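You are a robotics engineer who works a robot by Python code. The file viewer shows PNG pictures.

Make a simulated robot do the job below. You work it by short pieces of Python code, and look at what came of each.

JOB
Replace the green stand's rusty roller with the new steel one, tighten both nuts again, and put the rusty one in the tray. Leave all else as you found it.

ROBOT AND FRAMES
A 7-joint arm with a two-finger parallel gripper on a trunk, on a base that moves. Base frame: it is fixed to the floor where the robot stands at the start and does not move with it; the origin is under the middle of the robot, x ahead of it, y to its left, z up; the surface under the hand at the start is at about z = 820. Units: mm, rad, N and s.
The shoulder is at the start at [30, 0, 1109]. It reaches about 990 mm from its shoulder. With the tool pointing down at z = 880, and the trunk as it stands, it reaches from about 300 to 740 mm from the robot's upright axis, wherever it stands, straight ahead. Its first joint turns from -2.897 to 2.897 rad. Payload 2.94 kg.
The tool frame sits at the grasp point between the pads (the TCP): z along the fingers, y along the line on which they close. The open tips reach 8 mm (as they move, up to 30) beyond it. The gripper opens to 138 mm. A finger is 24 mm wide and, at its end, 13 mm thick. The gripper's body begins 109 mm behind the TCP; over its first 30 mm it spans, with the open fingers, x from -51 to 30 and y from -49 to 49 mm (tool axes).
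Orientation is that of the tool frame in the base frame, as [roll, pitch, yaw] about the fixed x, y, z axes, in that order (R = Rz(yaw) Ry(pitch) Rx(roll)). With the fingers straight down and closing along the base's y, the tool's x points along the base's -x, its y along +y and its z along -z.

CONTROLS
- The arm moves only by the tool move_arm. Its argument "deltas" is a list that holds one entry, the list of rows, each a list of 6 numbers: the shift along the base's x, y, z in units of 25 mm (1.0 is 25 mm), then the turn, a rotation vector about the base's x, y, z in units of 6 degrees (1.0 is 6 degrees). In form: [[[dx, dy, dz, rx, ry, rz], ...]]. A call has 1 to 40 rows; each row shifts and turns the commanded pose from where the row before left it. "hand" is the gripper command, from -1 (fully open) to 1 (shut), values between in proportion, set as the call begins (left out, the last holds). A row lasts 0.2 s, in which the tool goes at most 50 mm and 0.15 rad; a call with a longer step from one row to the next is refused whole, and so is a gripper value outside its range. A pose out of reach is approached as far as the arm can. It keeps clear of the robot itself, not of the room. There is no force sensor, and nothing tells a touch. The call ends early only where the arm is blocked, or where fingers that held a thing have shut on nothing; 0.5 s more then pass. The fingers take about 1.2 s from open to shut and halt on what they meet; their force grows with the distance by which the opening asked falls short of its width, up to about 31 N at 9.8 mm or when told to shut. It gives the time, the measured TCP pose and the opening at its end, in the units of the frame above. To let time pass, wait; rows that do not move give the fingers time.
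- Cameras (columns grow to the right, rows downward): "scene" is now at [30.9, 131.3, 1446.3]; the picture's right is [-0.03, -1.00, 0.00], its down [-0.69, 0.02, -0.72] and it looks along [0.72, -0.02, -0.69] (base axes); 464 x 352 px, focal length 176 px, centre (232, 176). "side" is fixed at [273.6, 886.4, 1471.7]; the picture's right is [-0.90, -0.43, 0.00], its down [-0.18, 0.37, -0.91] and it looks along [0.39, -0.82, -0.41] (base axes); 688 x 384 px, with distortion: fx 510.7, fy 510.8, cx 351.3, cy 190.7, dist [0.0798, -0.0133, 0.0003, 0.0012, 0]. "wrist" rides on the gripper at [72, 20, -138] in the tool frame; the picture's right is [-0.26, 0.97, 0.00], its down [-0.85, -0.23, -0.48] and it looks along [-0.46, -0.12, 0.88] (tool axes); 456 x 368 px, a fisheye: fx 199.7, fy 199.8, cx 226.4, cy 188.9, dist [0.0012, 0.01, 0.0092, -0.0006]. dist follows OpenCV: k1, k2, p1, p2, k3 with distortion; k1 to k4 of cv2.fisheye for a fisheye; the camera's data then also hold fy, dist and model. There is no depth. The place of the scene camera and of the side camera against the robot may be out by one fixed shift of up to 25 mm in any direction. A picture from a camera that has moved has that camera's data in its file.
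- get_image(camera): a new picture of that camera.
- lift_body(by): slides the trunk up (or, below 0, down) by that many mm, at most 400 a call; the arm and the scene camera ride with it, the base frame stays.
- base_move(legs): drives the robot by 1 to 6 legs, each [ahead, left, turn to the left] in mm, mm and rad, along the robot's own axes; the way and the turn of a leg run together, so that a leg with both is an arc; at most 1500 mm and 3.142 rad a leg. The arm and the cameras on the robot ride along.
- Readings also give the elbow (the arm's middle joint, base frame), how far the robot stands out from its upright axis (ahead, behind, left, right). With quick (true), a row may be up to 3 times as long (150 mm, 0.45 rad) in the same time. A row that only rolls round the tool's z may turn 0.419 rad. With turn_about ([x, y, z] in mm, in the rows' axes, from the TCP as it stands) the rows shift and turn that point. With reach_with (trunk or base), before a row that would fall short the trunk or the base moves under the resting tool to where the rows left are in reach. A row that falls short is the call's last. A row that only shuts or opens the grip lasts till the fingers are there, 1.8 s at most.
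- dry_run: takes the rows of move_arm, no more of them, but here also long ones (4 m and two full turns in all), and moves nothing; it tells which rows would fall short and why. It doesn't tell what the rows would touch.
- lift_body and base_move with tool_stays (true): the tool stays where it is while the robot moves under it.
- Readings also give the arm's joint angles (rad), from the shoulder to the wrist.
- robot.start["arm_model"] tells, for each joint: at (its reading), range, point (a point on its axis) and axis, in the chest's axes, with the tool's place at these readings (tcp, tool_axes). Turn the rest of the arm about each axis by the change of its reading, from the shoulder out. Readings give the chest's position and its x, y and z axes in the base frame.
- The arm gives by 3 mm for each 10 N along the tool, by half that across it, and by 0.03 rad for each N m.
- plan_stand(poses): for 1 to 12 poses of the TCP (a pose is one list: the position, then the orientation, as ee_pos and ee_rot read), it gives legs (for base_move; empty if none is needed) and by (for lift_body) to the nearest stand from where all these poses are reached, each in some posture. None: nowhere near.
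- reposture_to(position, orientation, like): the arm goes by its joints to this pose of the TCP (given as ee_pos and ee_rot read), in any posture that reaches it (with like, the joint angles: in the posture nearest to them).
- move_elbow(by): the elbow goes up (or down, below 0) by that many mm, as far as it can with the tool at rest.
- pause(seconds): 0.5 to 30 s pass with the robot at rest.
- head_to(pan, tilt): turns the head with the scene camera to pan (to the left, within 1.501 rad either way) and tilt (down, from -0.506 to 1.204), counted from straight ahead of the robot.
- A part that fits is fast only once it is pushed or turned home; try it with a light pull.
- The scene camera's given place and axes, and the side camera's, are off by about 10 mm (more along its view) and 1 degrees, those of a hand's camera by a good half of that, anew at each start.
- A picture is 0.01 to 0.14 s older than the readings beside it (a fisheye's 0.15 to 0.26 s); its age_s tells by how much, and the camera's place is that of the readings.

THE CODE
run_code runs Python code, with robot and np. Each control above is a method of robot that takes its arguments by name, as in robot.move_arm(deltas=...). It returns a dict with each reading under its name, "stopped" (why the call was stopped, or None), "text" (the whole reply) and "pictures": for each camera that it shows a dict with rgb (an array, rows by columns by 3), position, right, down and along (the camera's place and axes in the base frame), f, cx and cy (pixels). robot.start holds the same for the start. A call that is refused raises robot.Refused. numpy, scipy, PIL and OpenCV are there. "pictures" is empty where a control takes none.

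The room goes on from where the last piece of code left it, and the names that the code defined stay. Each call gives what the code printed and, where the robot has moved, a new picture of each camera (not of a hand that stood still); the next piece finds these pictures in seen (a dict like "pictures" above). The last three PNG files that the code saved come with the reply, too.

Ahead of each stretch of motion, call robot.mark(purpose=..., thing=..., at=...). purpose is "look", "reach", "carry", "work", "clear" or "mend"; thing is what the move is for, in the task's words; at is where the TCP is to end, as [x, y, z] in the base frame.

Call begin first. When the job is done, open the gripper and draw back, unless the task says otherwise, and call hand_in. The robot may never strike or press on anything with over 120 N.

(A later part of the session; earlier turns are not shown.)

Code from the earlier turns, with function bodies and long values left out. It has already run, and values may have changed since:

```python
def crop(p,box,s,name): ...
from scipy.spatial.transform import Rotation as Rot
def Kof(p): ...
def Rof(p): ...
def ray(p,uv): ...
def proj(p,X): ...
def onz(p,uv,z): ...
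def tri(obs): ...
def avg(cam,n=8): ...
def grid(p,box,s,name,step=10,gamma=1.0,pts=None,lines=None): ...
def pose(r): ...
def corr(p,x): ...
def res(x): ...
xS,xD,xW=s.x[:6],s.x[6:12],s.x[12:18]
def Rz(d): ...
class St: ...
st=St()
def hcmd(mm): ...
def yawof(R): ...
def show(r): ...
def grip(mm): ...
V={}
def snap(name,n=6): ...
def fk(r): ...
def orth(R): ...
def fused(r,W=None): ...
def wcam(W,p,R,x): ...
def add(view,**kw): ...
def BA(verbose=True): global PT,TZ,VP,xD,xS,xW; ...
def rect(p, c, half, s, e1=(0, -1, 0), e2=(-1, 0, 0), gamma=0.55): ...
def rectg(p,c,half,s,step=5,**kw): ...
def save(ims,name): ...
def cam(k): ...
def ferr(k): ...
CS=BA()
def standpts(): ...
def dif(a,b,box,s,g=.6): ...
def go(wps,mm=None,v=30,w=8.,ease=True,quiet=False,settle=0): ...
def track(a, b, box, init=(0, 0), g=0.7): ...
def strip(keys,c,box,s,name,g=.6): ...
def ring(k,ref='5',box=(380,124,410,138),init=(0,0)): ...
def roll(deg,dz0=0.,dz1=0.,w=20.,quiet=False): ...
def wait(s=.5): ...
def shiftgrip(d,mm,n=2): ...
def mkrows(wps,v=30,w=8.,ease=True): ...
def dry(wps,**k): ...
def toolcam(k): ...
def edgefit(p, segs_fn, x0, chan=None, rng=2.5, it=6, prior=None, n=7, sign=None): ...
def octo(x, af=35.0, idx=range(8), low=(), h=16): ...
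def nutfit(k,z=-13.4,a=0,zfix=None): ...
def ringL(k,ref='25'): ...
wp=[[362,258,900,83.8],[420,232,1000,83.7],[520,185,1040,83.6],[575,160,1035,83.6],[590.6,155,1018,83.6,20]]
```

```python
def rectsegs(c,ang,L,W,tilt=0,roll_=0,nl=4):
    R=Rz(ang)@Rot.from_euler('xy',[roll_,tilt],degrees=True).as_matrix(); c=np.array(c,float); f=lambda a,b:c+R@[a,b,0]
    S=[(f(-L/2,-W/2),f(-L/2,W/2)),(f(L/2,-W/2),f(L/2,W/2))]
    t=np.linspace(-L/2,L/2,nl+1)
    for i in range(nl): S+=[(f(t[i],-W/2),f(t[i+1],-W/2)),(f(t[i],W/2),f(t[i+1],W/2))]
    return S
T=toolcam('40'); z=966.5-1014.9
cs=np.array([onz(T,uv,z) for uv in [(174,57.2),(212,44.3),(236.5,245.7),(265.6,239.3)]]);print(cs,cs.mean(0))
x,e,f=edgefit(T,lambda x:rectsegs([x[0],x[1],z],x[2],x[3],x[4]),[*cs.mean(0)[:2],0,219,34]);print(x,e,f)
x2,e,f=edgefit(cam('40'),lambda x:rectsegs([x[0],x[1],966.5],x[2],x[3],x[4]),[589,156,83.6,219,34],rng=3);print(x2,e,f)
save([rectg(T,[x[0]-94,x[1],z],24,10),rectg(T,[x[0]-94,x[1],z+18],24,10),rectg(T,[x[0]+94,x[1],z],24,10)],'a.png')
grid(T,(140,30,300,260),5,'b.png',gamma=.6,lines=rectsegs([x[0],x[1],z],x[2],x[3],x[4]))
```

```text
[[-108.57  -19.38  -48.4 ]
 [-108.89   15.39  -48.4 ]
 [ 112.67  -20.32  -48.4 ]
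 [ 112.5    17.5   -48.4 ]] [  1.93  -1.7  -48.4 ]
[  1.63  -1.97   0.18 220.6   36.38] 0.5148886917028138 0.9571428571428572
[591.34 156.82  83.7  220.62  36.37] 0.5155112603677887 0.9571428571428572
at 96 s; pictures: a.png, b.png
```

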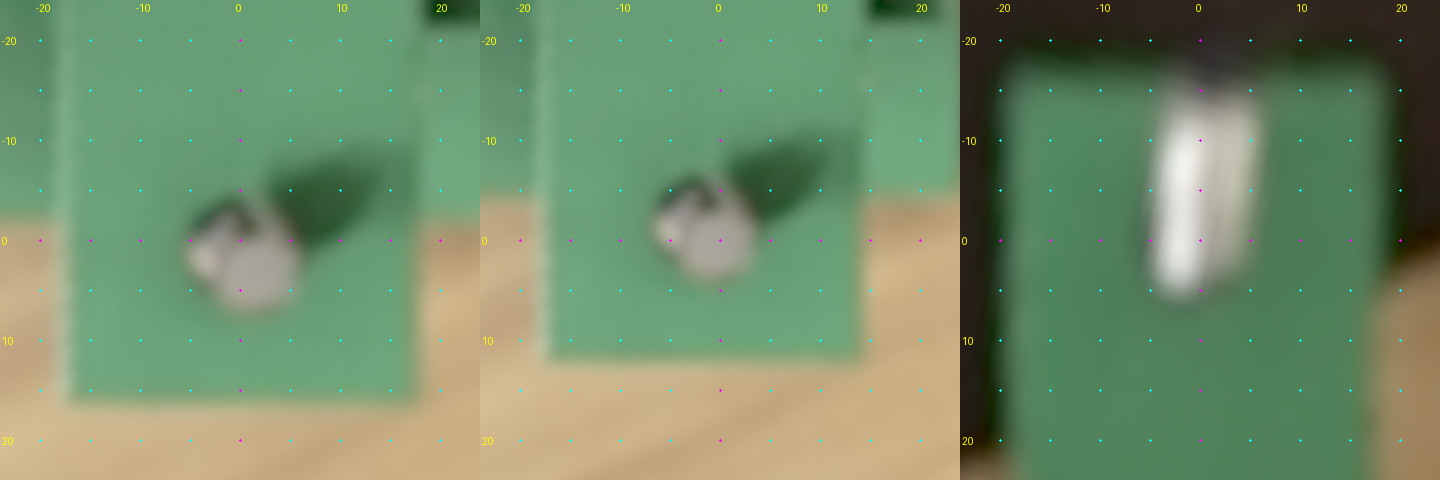

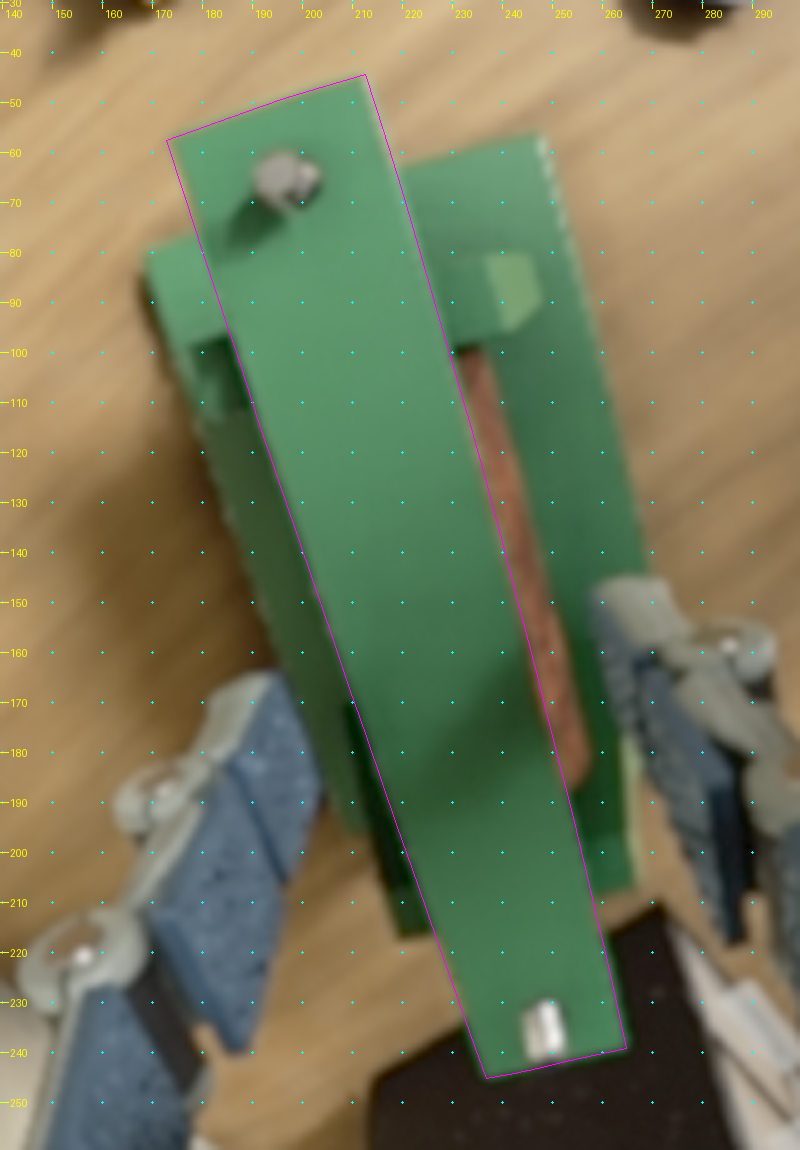

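```python
def barfit(k,z=None,x0=None,rng=2.5):
    T=toolcam(k)
    if z is None: z=966.5-fused(V[k]['r'],V[k]['W'])[0][2]
    x,e,f=edgefit(T,lambda x:rectsegs([x[0],x[1],z],x[2],x[3],x[4]),x0 if x0 is not None else [0,0,0,220,36],rng=rng)
    print(k,'bar in hand frame',x,'z',round(z,1),'world offset',(Rz(V[k]['yaw'])@np.r_[x[:2],0])[:2],round(e,2),f); return x
go([592.2,156.0,984.5,83.7],v=15,settle=2); snap('41'); ferr('41'); x=barfit('41')
d=np.clip((Rz(st.yaw)@np.r_[x[:2],0])*.7,-1.5,1.5)
shiftgrip(d,0,n=4); snap('42'); ferr('42'); x=barfit('42')
strip(['41','42'],'W',(150,30,300,280),4,'a.png')
grid(corr(V['42']['D'],xD),(325,200,425,330),8,'b.png',gamma=.6)
```

```text
t97.1 cmd [592.2 156.  984.5] yaw 83.7 | err [ 0.2  0.1 -2.2] rot [ 0.    0.02 -0.19] open 55.6 j7 -1.119 
41 fused [592.37 156.89 982.46] err [ 0.17  0.89 -2.04] [-0.02  0.1  -0.14]
41 bar in hand frame [  0.03   1.34   0.05 220.49  36.33] z -16.0 world offset [-1.33  0.17] 0.48 0.9428571428571428
t98.7 cmd [591.27 156.12 984.5 ] yaw 83.7 | err [ 0.53 -0.42 -1.5 ] rot [ 0.01  0.09 -0.19] open 36.0 j7 -1.121 
42 fused [591.76 155.82 983.67] err [ 0.49 -0.3  -0.83] [-0.    0.13 -0.16]
42 bar in hand frame [  0.84   0.26   0.1  220.34  36.62] z -17.2 world offset [-0.17  0.86] 0.44 0.8857142857142857
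at 99 s; pictures: scene, wrist, side, a.png, b.png
```

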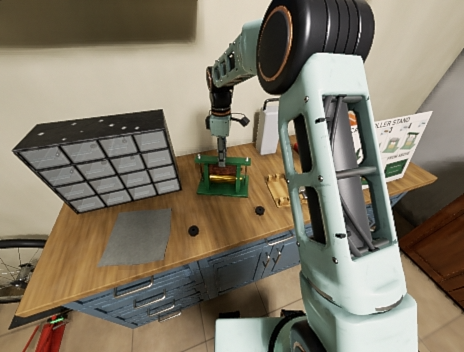

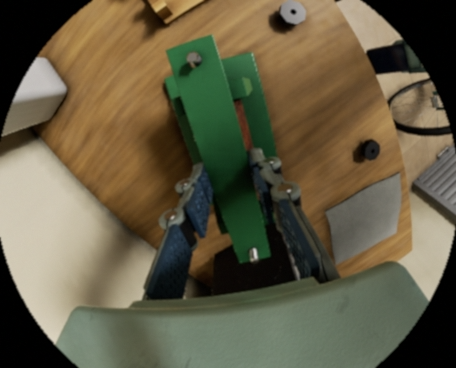

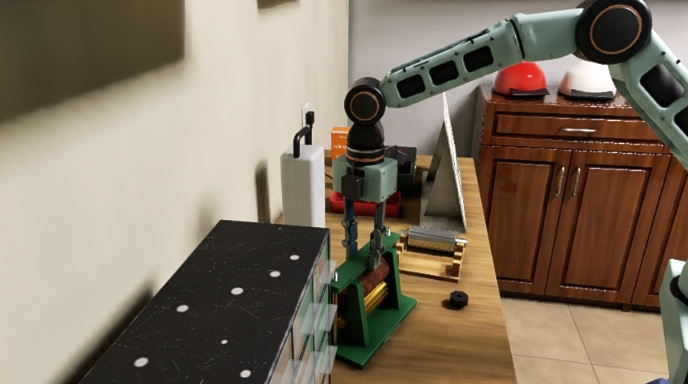

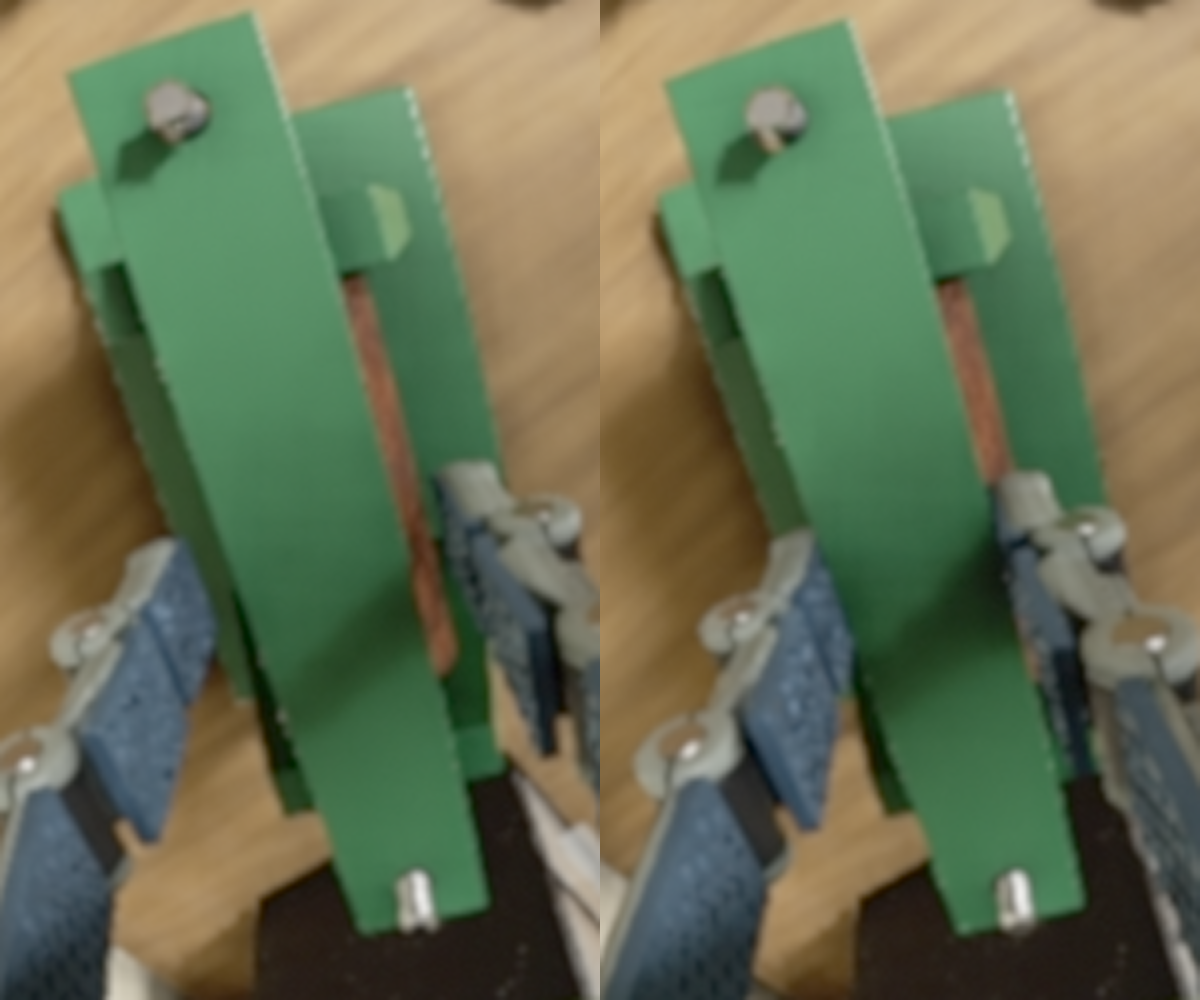

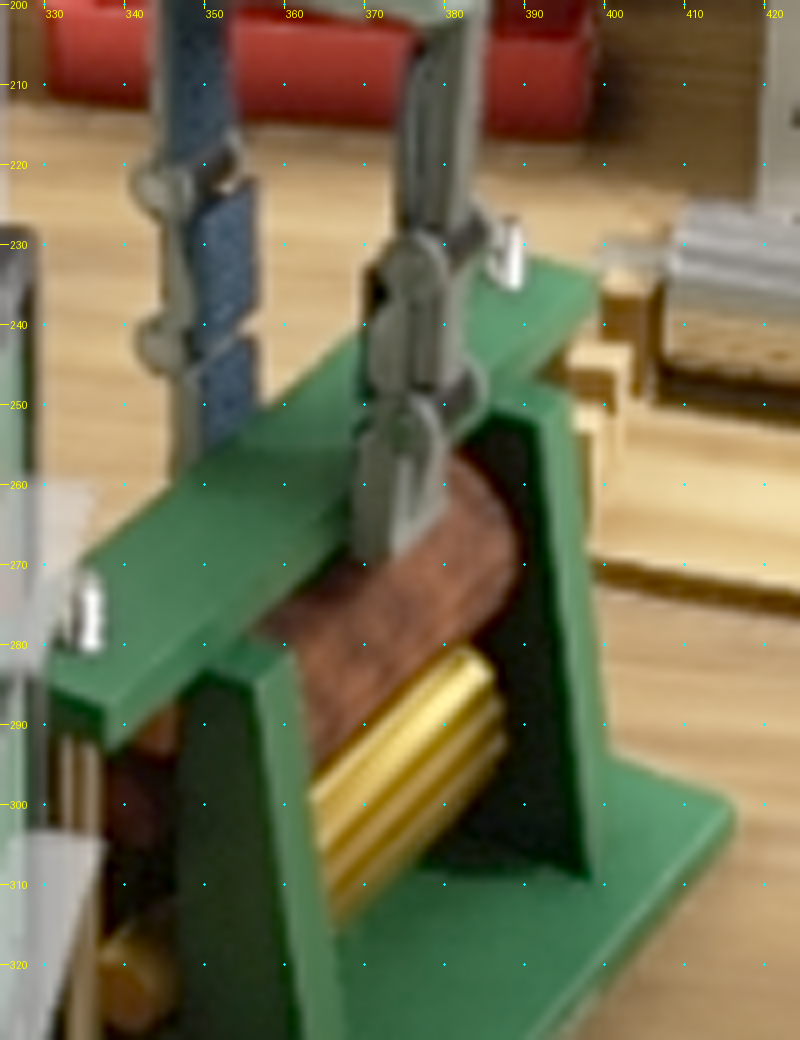

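```python
robot.mark(purpose='carry',thing='top bar of the green stand',at=[435,170,850])
def barfit6(k,x0=None,rng=2.5):
    x,e,f=edgefit(toolcam(k),lambda x:rectsegs(x[:3],x[3],220.4,36.5,tilt=x[4]),x0 if x0 is not None else [0.8,0.2,-17.2,0,0],rng=rng)
    print(k,'bar in hand frame (x,y,z,yaw,tilt)',x,round(e,2),f); return x
barfit6('42')
go([591.7,156.1,999,83.7],v=2.5,settle=1); snap('43'); ferr('43'); barfit6('43')
print(track(V['42']['D'],V['43']['D'],(350,140,390,185),init=(0,-8)), proj(CS['D'],[591,156,1164.5])-proj(CS['D'],[591,156,1150]))
strip(['42','43'],'W',(150,30,300,280),4,'a.png')
grid(corr(V['43']['D'],xD),(325,200,425,330),8,'b.png',gamma=.6)
```

```text
42 bar in hand frame (x,y,z,yaw,tilt) [ -0.46  -0.01 -18.78   0.37  -1.46] 0.52 0.9714285714285714
t100.4 cmd [591.7 156.1 999. ] yaw 83.7 | err [ 0.4  1.4 -2.3] rot [-0.01  0.44 -0.24] open 36.0 j7 -1.122 
43 fused [592.05 156.86 996.46] err [ 0.35  0.76 -2.54] [-0.    0.46 -0.22]
43 bar in hand frame (x,y,z,yaw,tilt) [ -1.46  -0.32 -19.87   0.56  -2.58] 0.39 0.9142857142857143
[-0.68 -7.8 ] [ 0.23 -8.17]
at 100 s; pictures: scene, wrist, side, a.png, b.png
```

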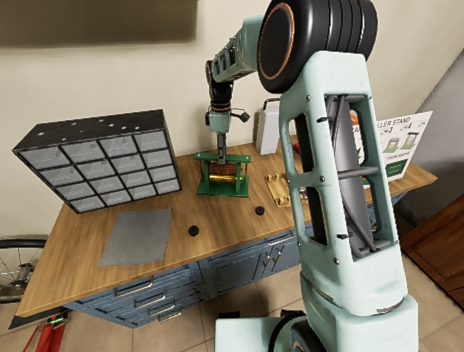

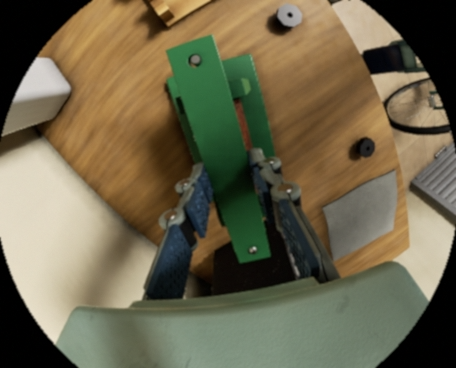

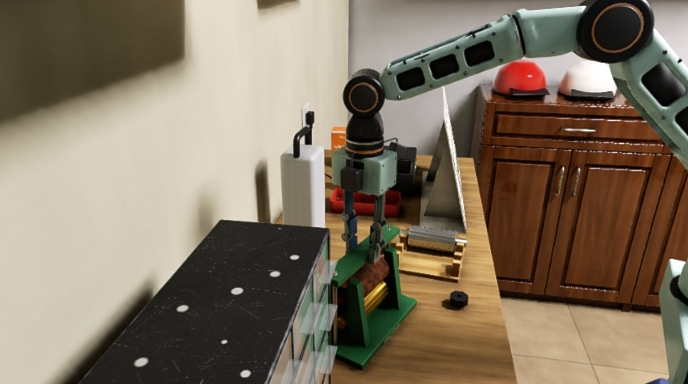

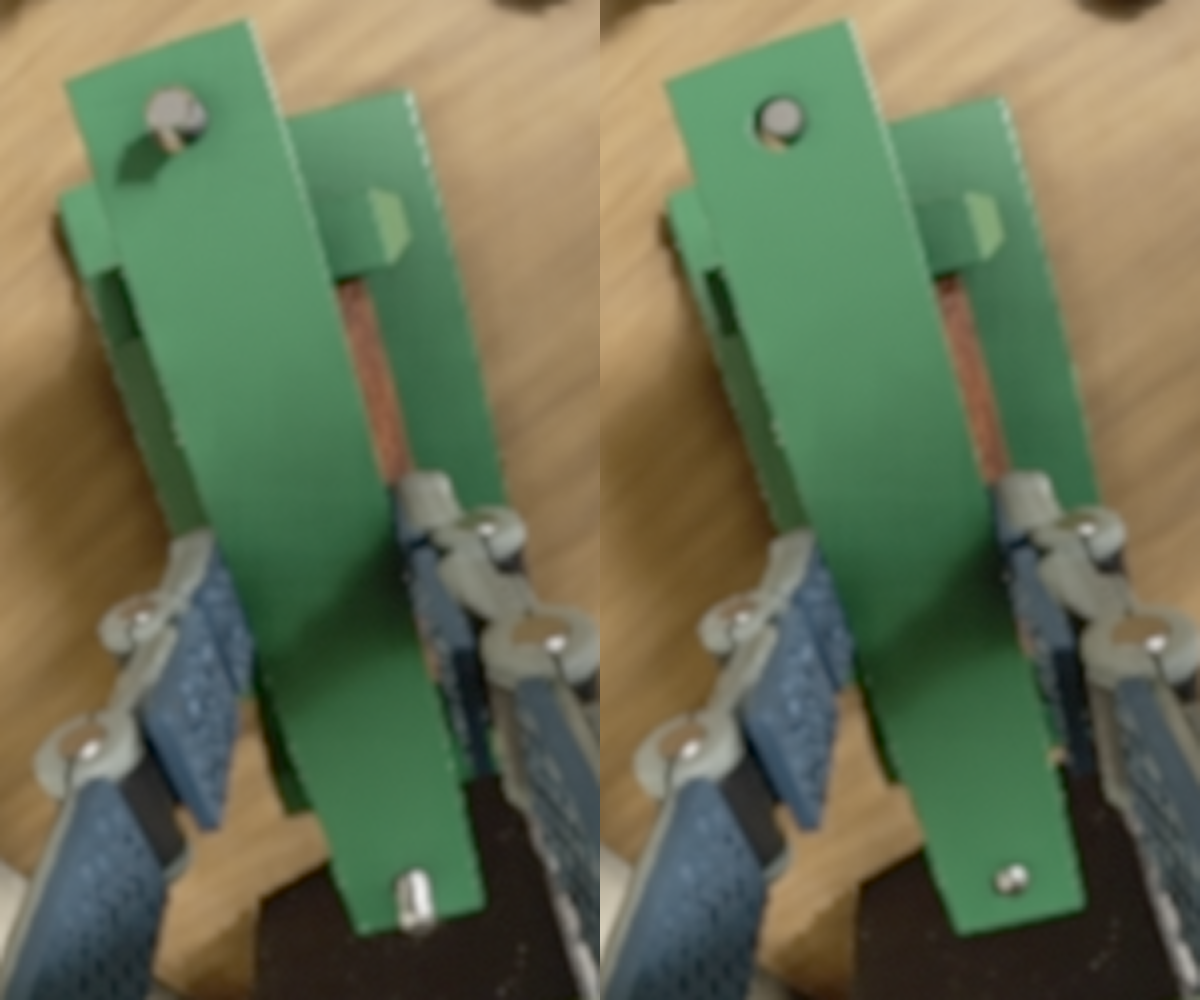

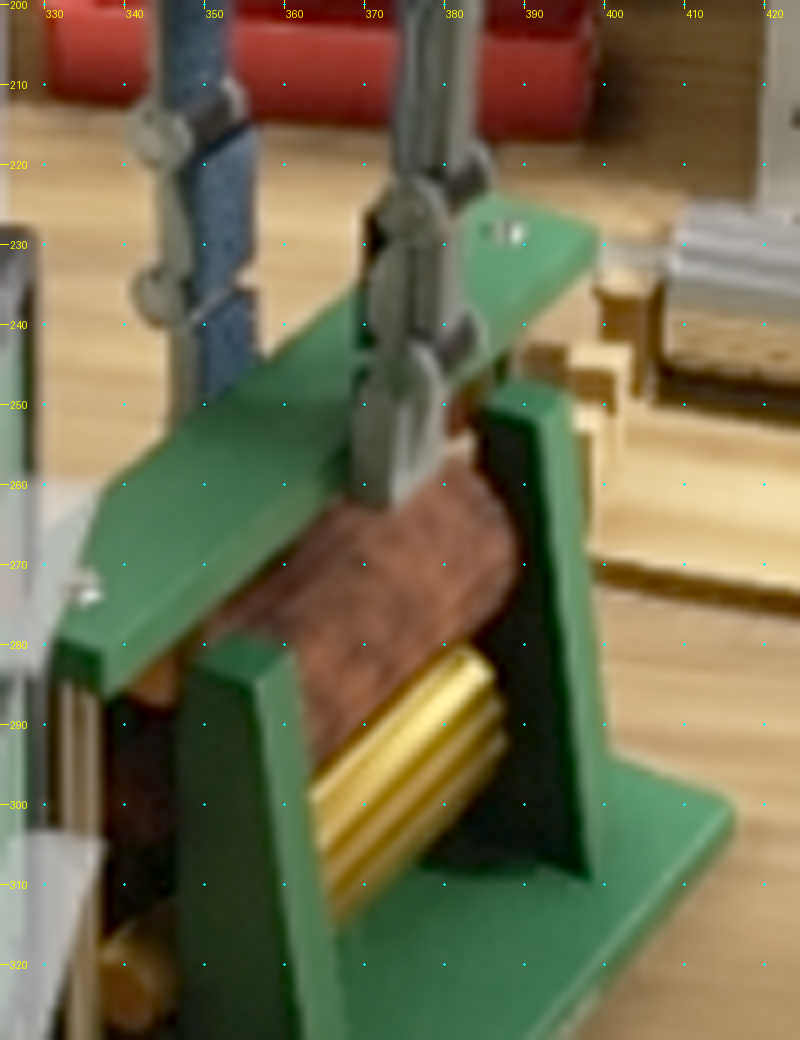

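```python
go([591.2,155.8,1015,83.7],v=3,settle=1); snap('44'); ferr('44'); barfit('44',-17.2)
go([591.2,155.8,1048,83.7],v=12,settle=1); snap('45'); ferr('45'); barfit('45',-17.2)
strip(['44','45'],'W',(150,30,300,280),4,'a.png')
strip(['44','45'],'D',(322,185,412,330),7,'b.png')
strip(['44','45'],'S',(188,130,260,204),10,'c.png')
```

```text
t102.1 cmd [ 591.2  155.8 1015. ] yaw 83.7 | err [ 0.   1.1 -2.1] rot [-0.03  0.21 -0.19] open 36.0 j7 -1.122 
44 fused [ 590.71  156.21 1013.09] err [-0.49  0.41 -1.91] [-0.02  0.23 -0.2 ]
44 bar in hand frame [  0.93   0.36   0.08 220.54  36.57] z -17.2 world offset [-0.25  0.96] 0.43 0.8285714285714286
t103.4 cmd [ 591.2  155.8 1048. ] yaw 83.7 | err [-0.4 -0.5 -3.1] rot [-0.03  0.21 -0.19] open 36.0 j7 -1.127 
45 fused [ 591.2   154.28 1045.45] err [-0.   -1.52 -2.55] [-0.04  0.22 -0.23]
45 bar in hand frame [  0.91   0.24   0.66 220.54  35.62] z -17.2 world offset [-0.14  0.93] 0.37 0.8142857142857143
at 103 s; pictures: scene, wrist, side, a.png, b.png, c.png
```

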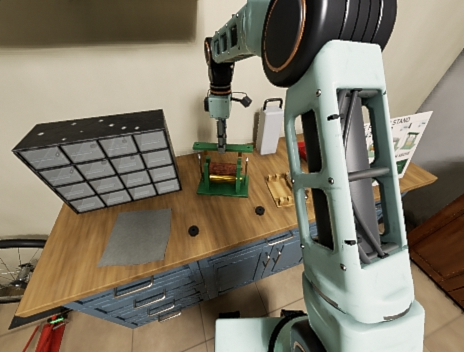

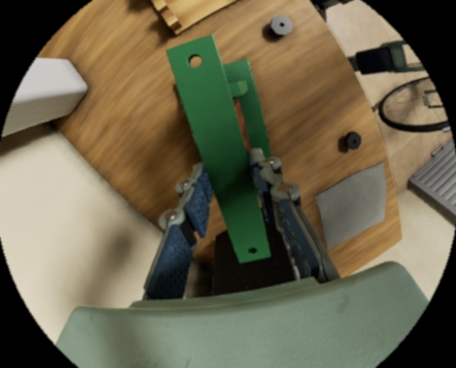

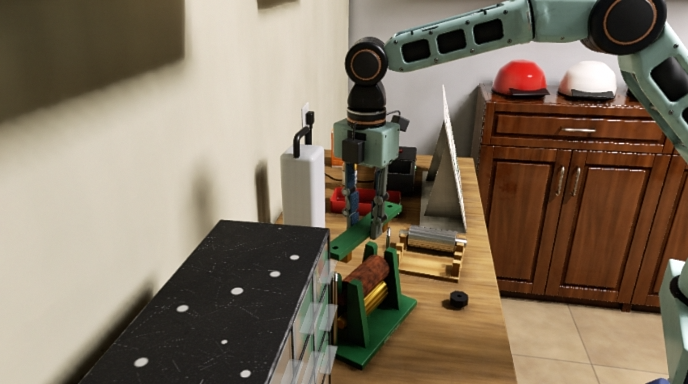

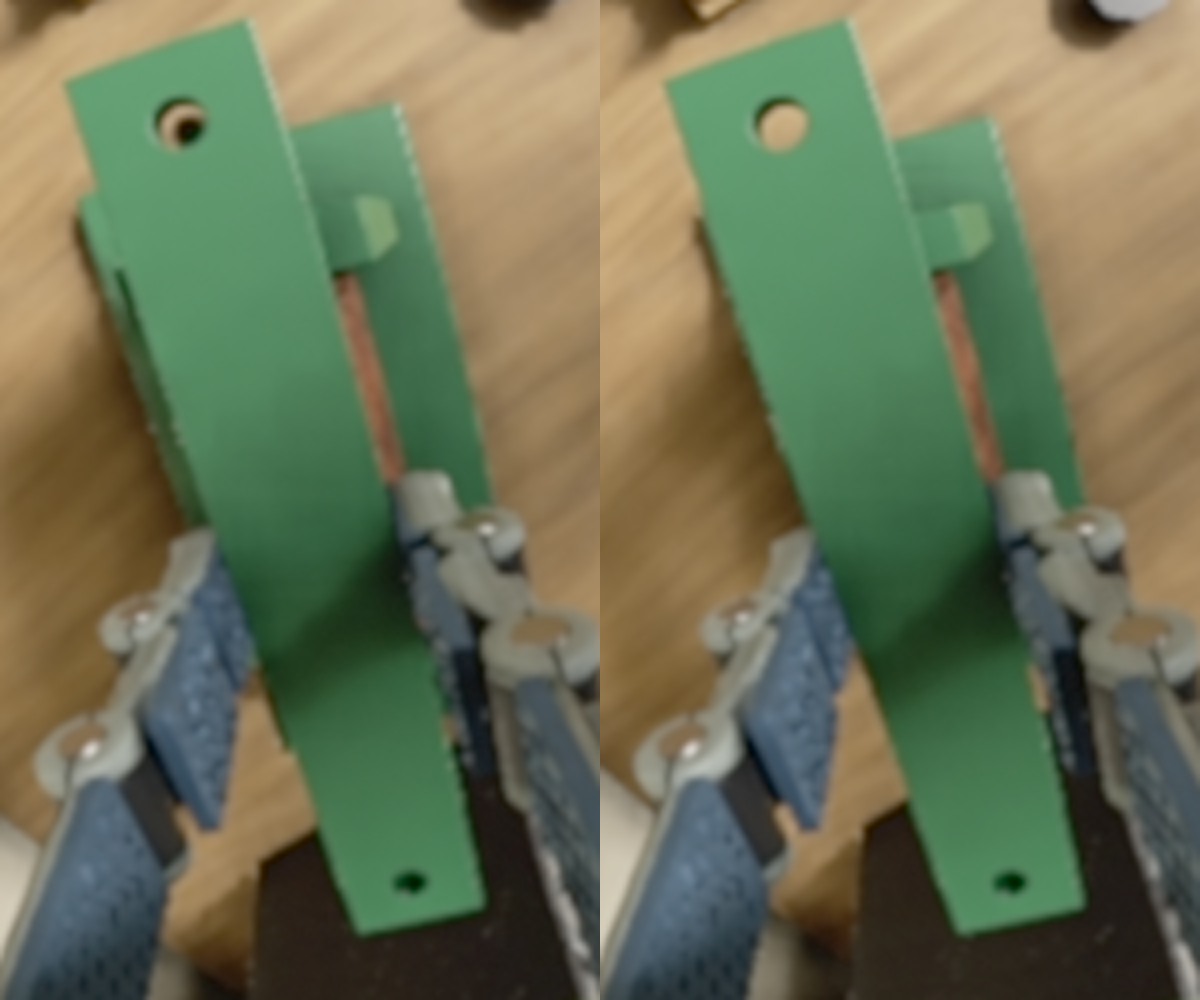

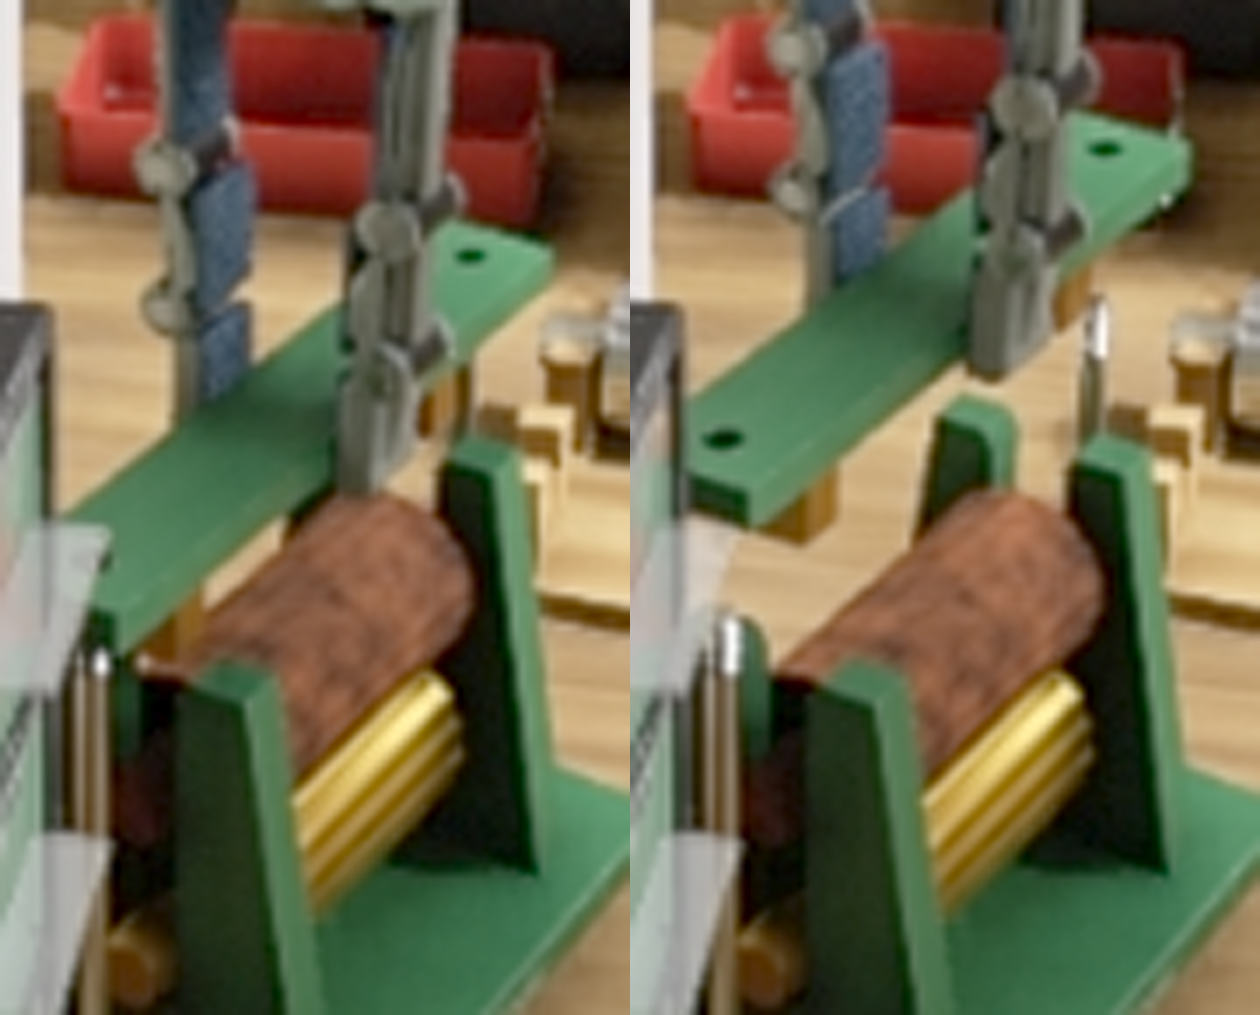

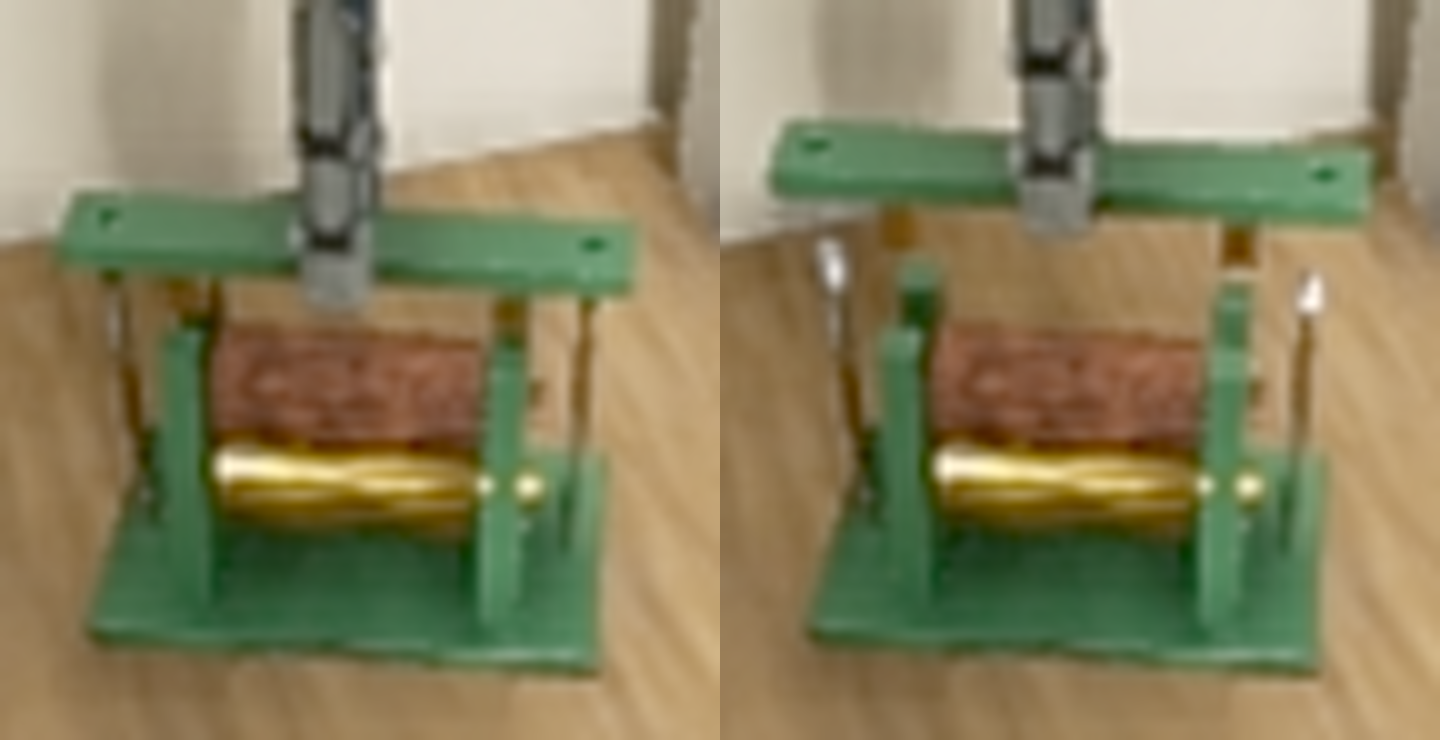

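```python
D45=corr(V['45']['D'],xD); S45=corr(V['45']['S'],xS); p,R=fused(V['45']['r'],V['45']['W'])
u=Rz(83.6)@[1,0,0]; n=Rz(-6.4)@[1,0,0]; top=p+[0,0,-17.2]
grid(D45,(322,235,352,272),22,'a.png',gamma=.6,step=5,lines=rectsegs(top,83.6,220,36))
save([rectg(D45,top+u*73-[0,0,20],30,9,e1=-n,e2=(0,0,-1)),rectg(D45,top+u*110-[0,0,20],30,9,e1=-n,e2=(0,0,-1))],'b.png')
save([rectg(S45,top-n*9-[0,0,60],(120,80),5,step=10,e1=-u,e2=(0,0,-1))],'c.png')
```

```text
at 103 s; pictures: a.png, b.png, c.png
```

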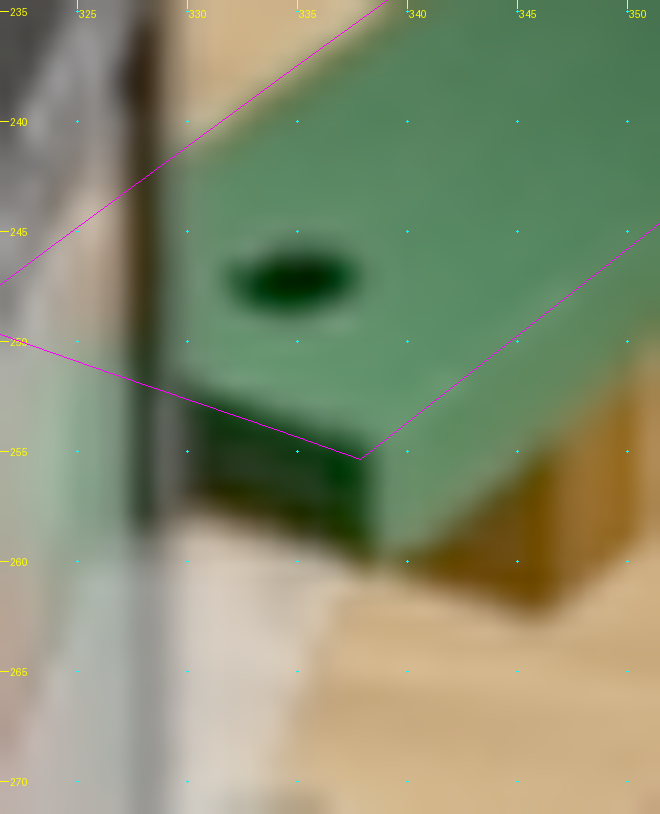

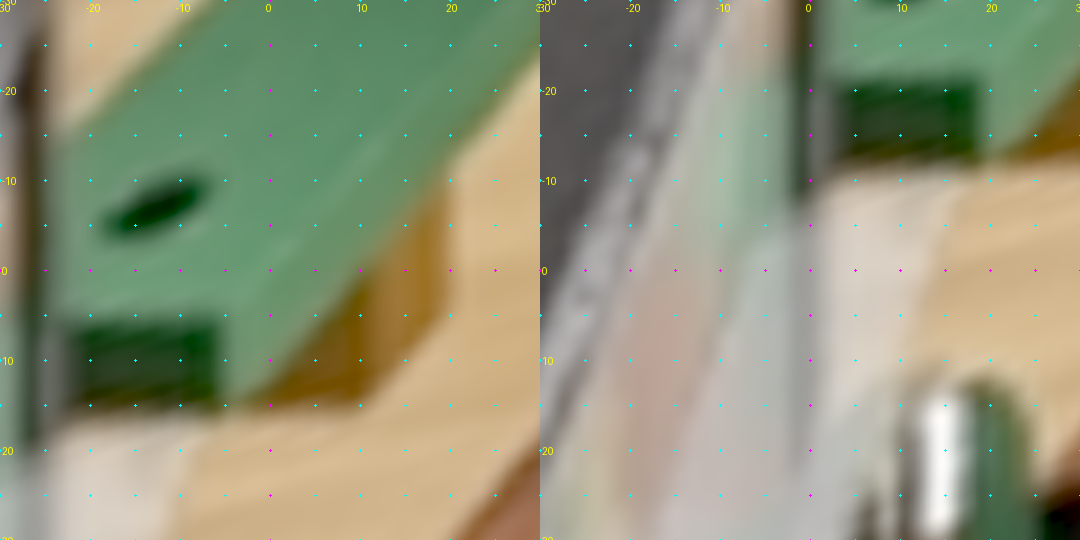

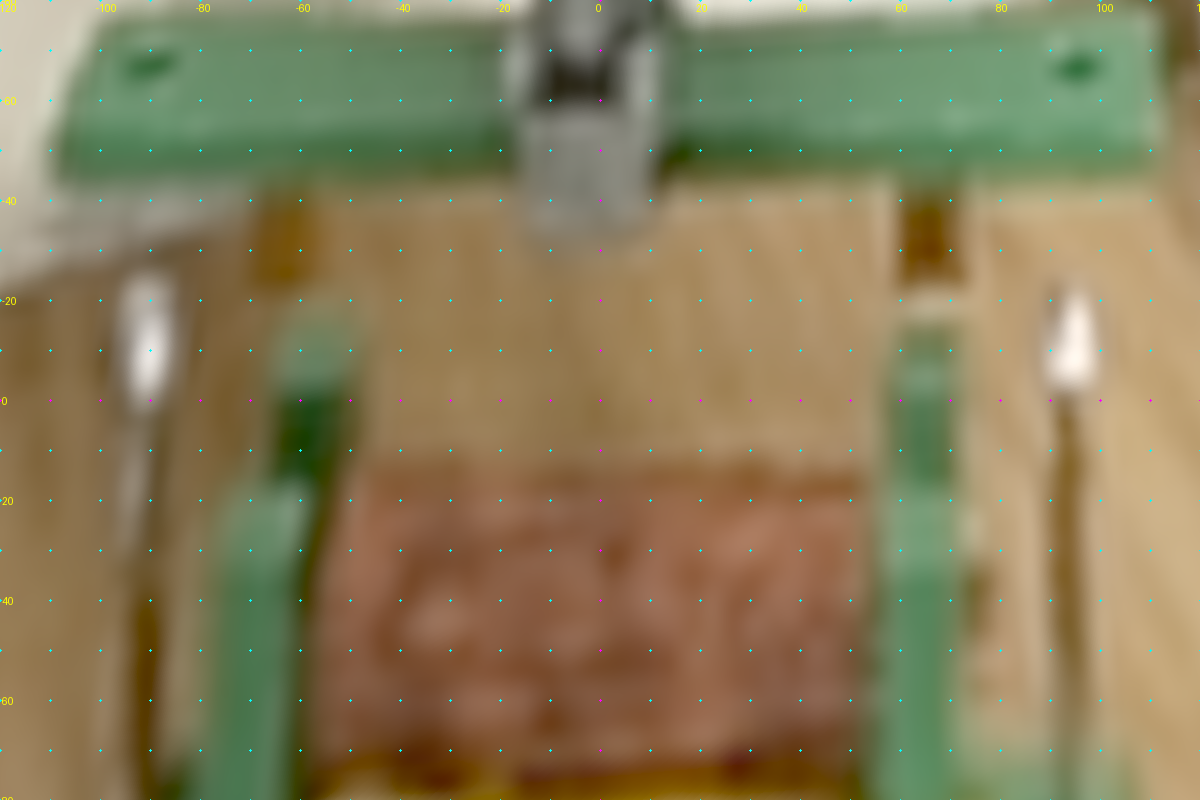

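```python
robot.mark(purpose='carry',thing='top bar of the green stand',at=[445,175,874])
wp=[[550,160,1050,83.7],[490,168,1025,83.7],[455,173,970,83.7],[445,175,910,83.7],[445,175,884,83.7,14]]
go(wp,v=34,settle=1); snap('46'); ferr('46'); barfit('46',-17.2)
go([445,175,874.5,83.7],v=3.5,settle=1); snap('47'); ferr('47'); barfit('47',-17.2)
def gtrack(a,b):
    pa=fused(V[a]['r'],V[a]['W'])[0];pb=fused(V[b]['r'],V[b]['W'])[0]; c=proj(CS['D'],pa+[0,0,170]); e=proj(CS['D'],pb+[0,0,170])-c
    d=track(V[a]['D'],V[b]['D'],(int(c[0]-14),int(c[1]-16),int(c[0]+14),int(c[1]+22)),init=e); s=(proj(CS['D'],pa+[0,0,171])-c)[1]
    print(a,b,'side cam rise %.2f'%(d[1]/s),'cmd %.2f'%(V[b]['p'][2]-V[a]['p'][2]),'reading %.2f'%(pb[2]-pa[2]),d); return d[1]/s
gtrack('46','47')
strip(['46','47'],'D',(395,285,475,375),8,'a.png')
```

```text
t105.7 cmd [445. 175. 884.] yaw 83.7 | err [ 0.1  1.5 -1.1] rot [-0.03  0.21 -0.19] open 36.0 j7 -0.942 
46 fused [445.16 176.64 883.42] err [ 0.16  1.64 -0.58] [ 0.02  0.22 -0.17]
46 bar in hand frame [ -0.11  -0.21   0.14 218.5   35.46] z -17.2 world offset [ 0.2  -0.13] 0.31 0.9714285714285714
t106.8 cmd [445.  175.  874.5] yaw 83.7 | err [ 0.4  1.4 -0.5] rot [-0.02  0.32 -0.19] open 36.0 j7 -0.939 
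47 fused [445.29 175.58 873.58] err [ 0.29  0.58 -0.92] [ 0.01  0.31 -0.23]
47 bar in hand frame [ -0.09  -0.3    0.16 218.52  35.45] z -17.2 world offset [ 0.29 -0.12] 0.29 0.9571428571428572
46 47 side cam rise -10.13 cmd -9.50 reading -9.84 [-0.75  5.55]
at 107 s; pictures: scene, wrist, side, a.png
```

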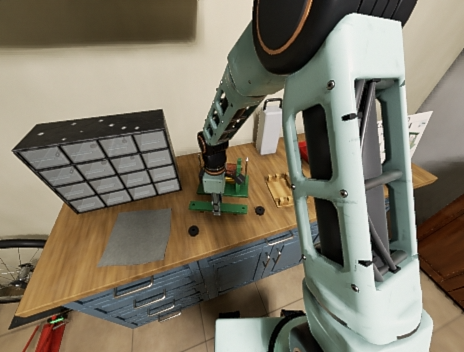

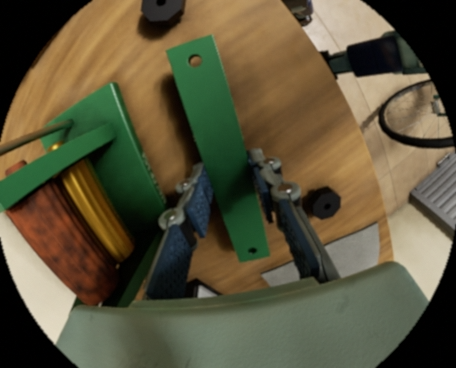

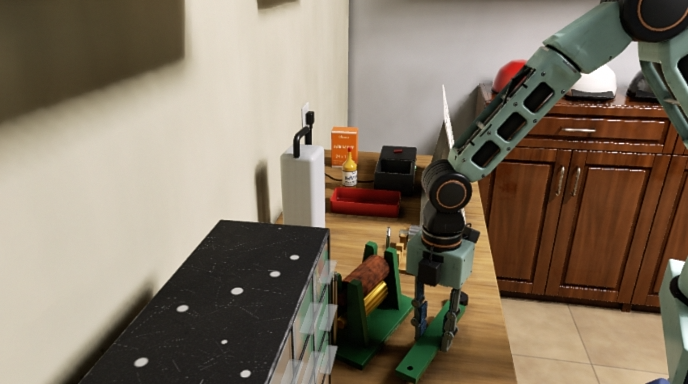

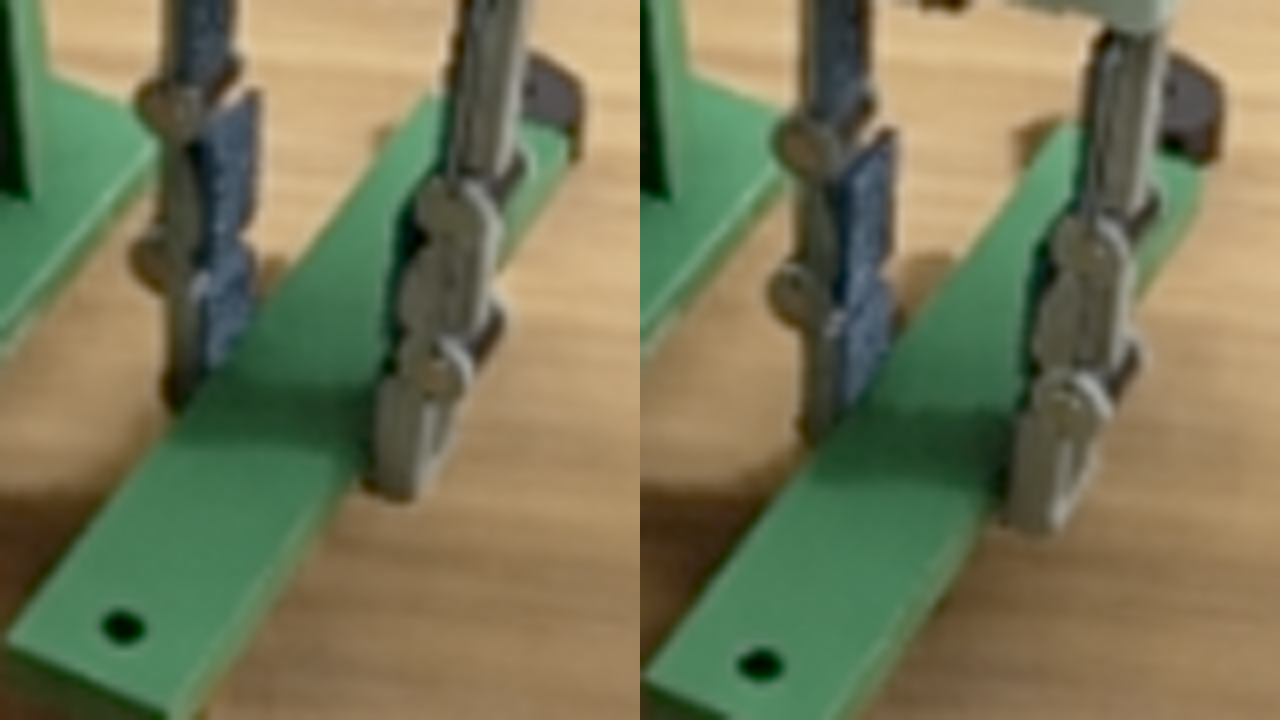

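```python
go([445,175,871,83.7],v=3.5,settle=1); snap('48'); ferr('48'); barfit('48',-17.2)
a=gtrack('47','48')
```

```text
t107.3 cmd [445. 175. 871.] yaw 83.7 | err [0.1 1.8 2.7] rot [-0.04  0.15 -0.19] open 36.0 j7 -0.935 
48 fused [445.11 176.36 873.27] err [0.11 1.36 2.27] [ 0.05  0.1  -0.24]
48 bar in hand frame [ -0.11  -0.29   0.16 218.51  35.45] z -17.2 world offset [ 0.28 -0.14] 0.28 0.9571428571428572
47 48 side cam rise -0.69 cmd -3.50 reading -0.31 [0.65 0.38]
at 107 s; pictures: scene, wrist, side
```

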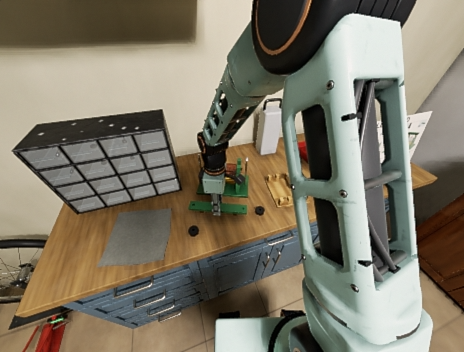

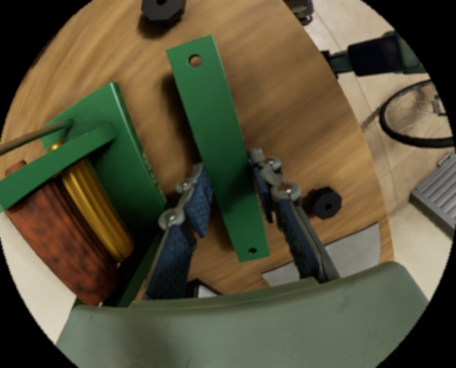

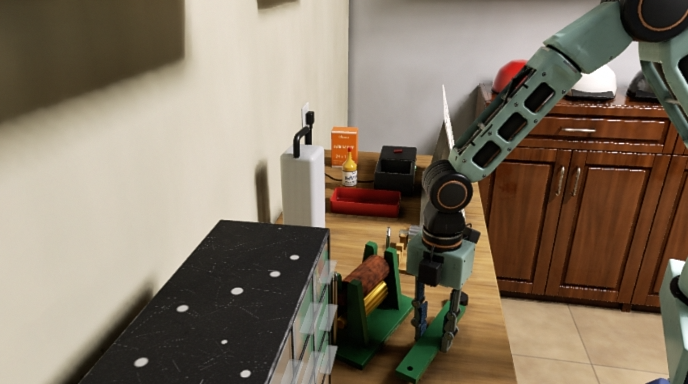

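```python
robot.mark(purpose='clear',thing='top bar of the green stand',at=[445,175,872])
grip(72); snap('49'); ferr('49'); barfit('49',-14.7)
grid(cam('49'),(0,60,200,320),4,'a.png',gamma=.6)
grid(corr(V['23']['S'],xS),(320,100,440,210),8,'b.png')
grid(corr(V['23']['D'],xD),(405,75,485,245),6,'c.png')
```

```text
t108.1 cmd [445. 175. 871.] yaw 83.7 | err [ 0.4  0.8 -1.2] rot [-0.03  0.21 -0.19] open 72.1 j7 -0.935 
49 fused [444.64 175.9  870.77] err [-0.36  0.9  -0.23] [ 0.03  0.18 -0.22]
49 bar in hand frame [ -0.69  -0.31   0.14 217.8   35.53] z -14.7 world offset [ 0.23 -0.72] 0.34 0.9857142857142858
at 108 s; pictures: scene, wrist, side, a.png, b.png, c.png
```

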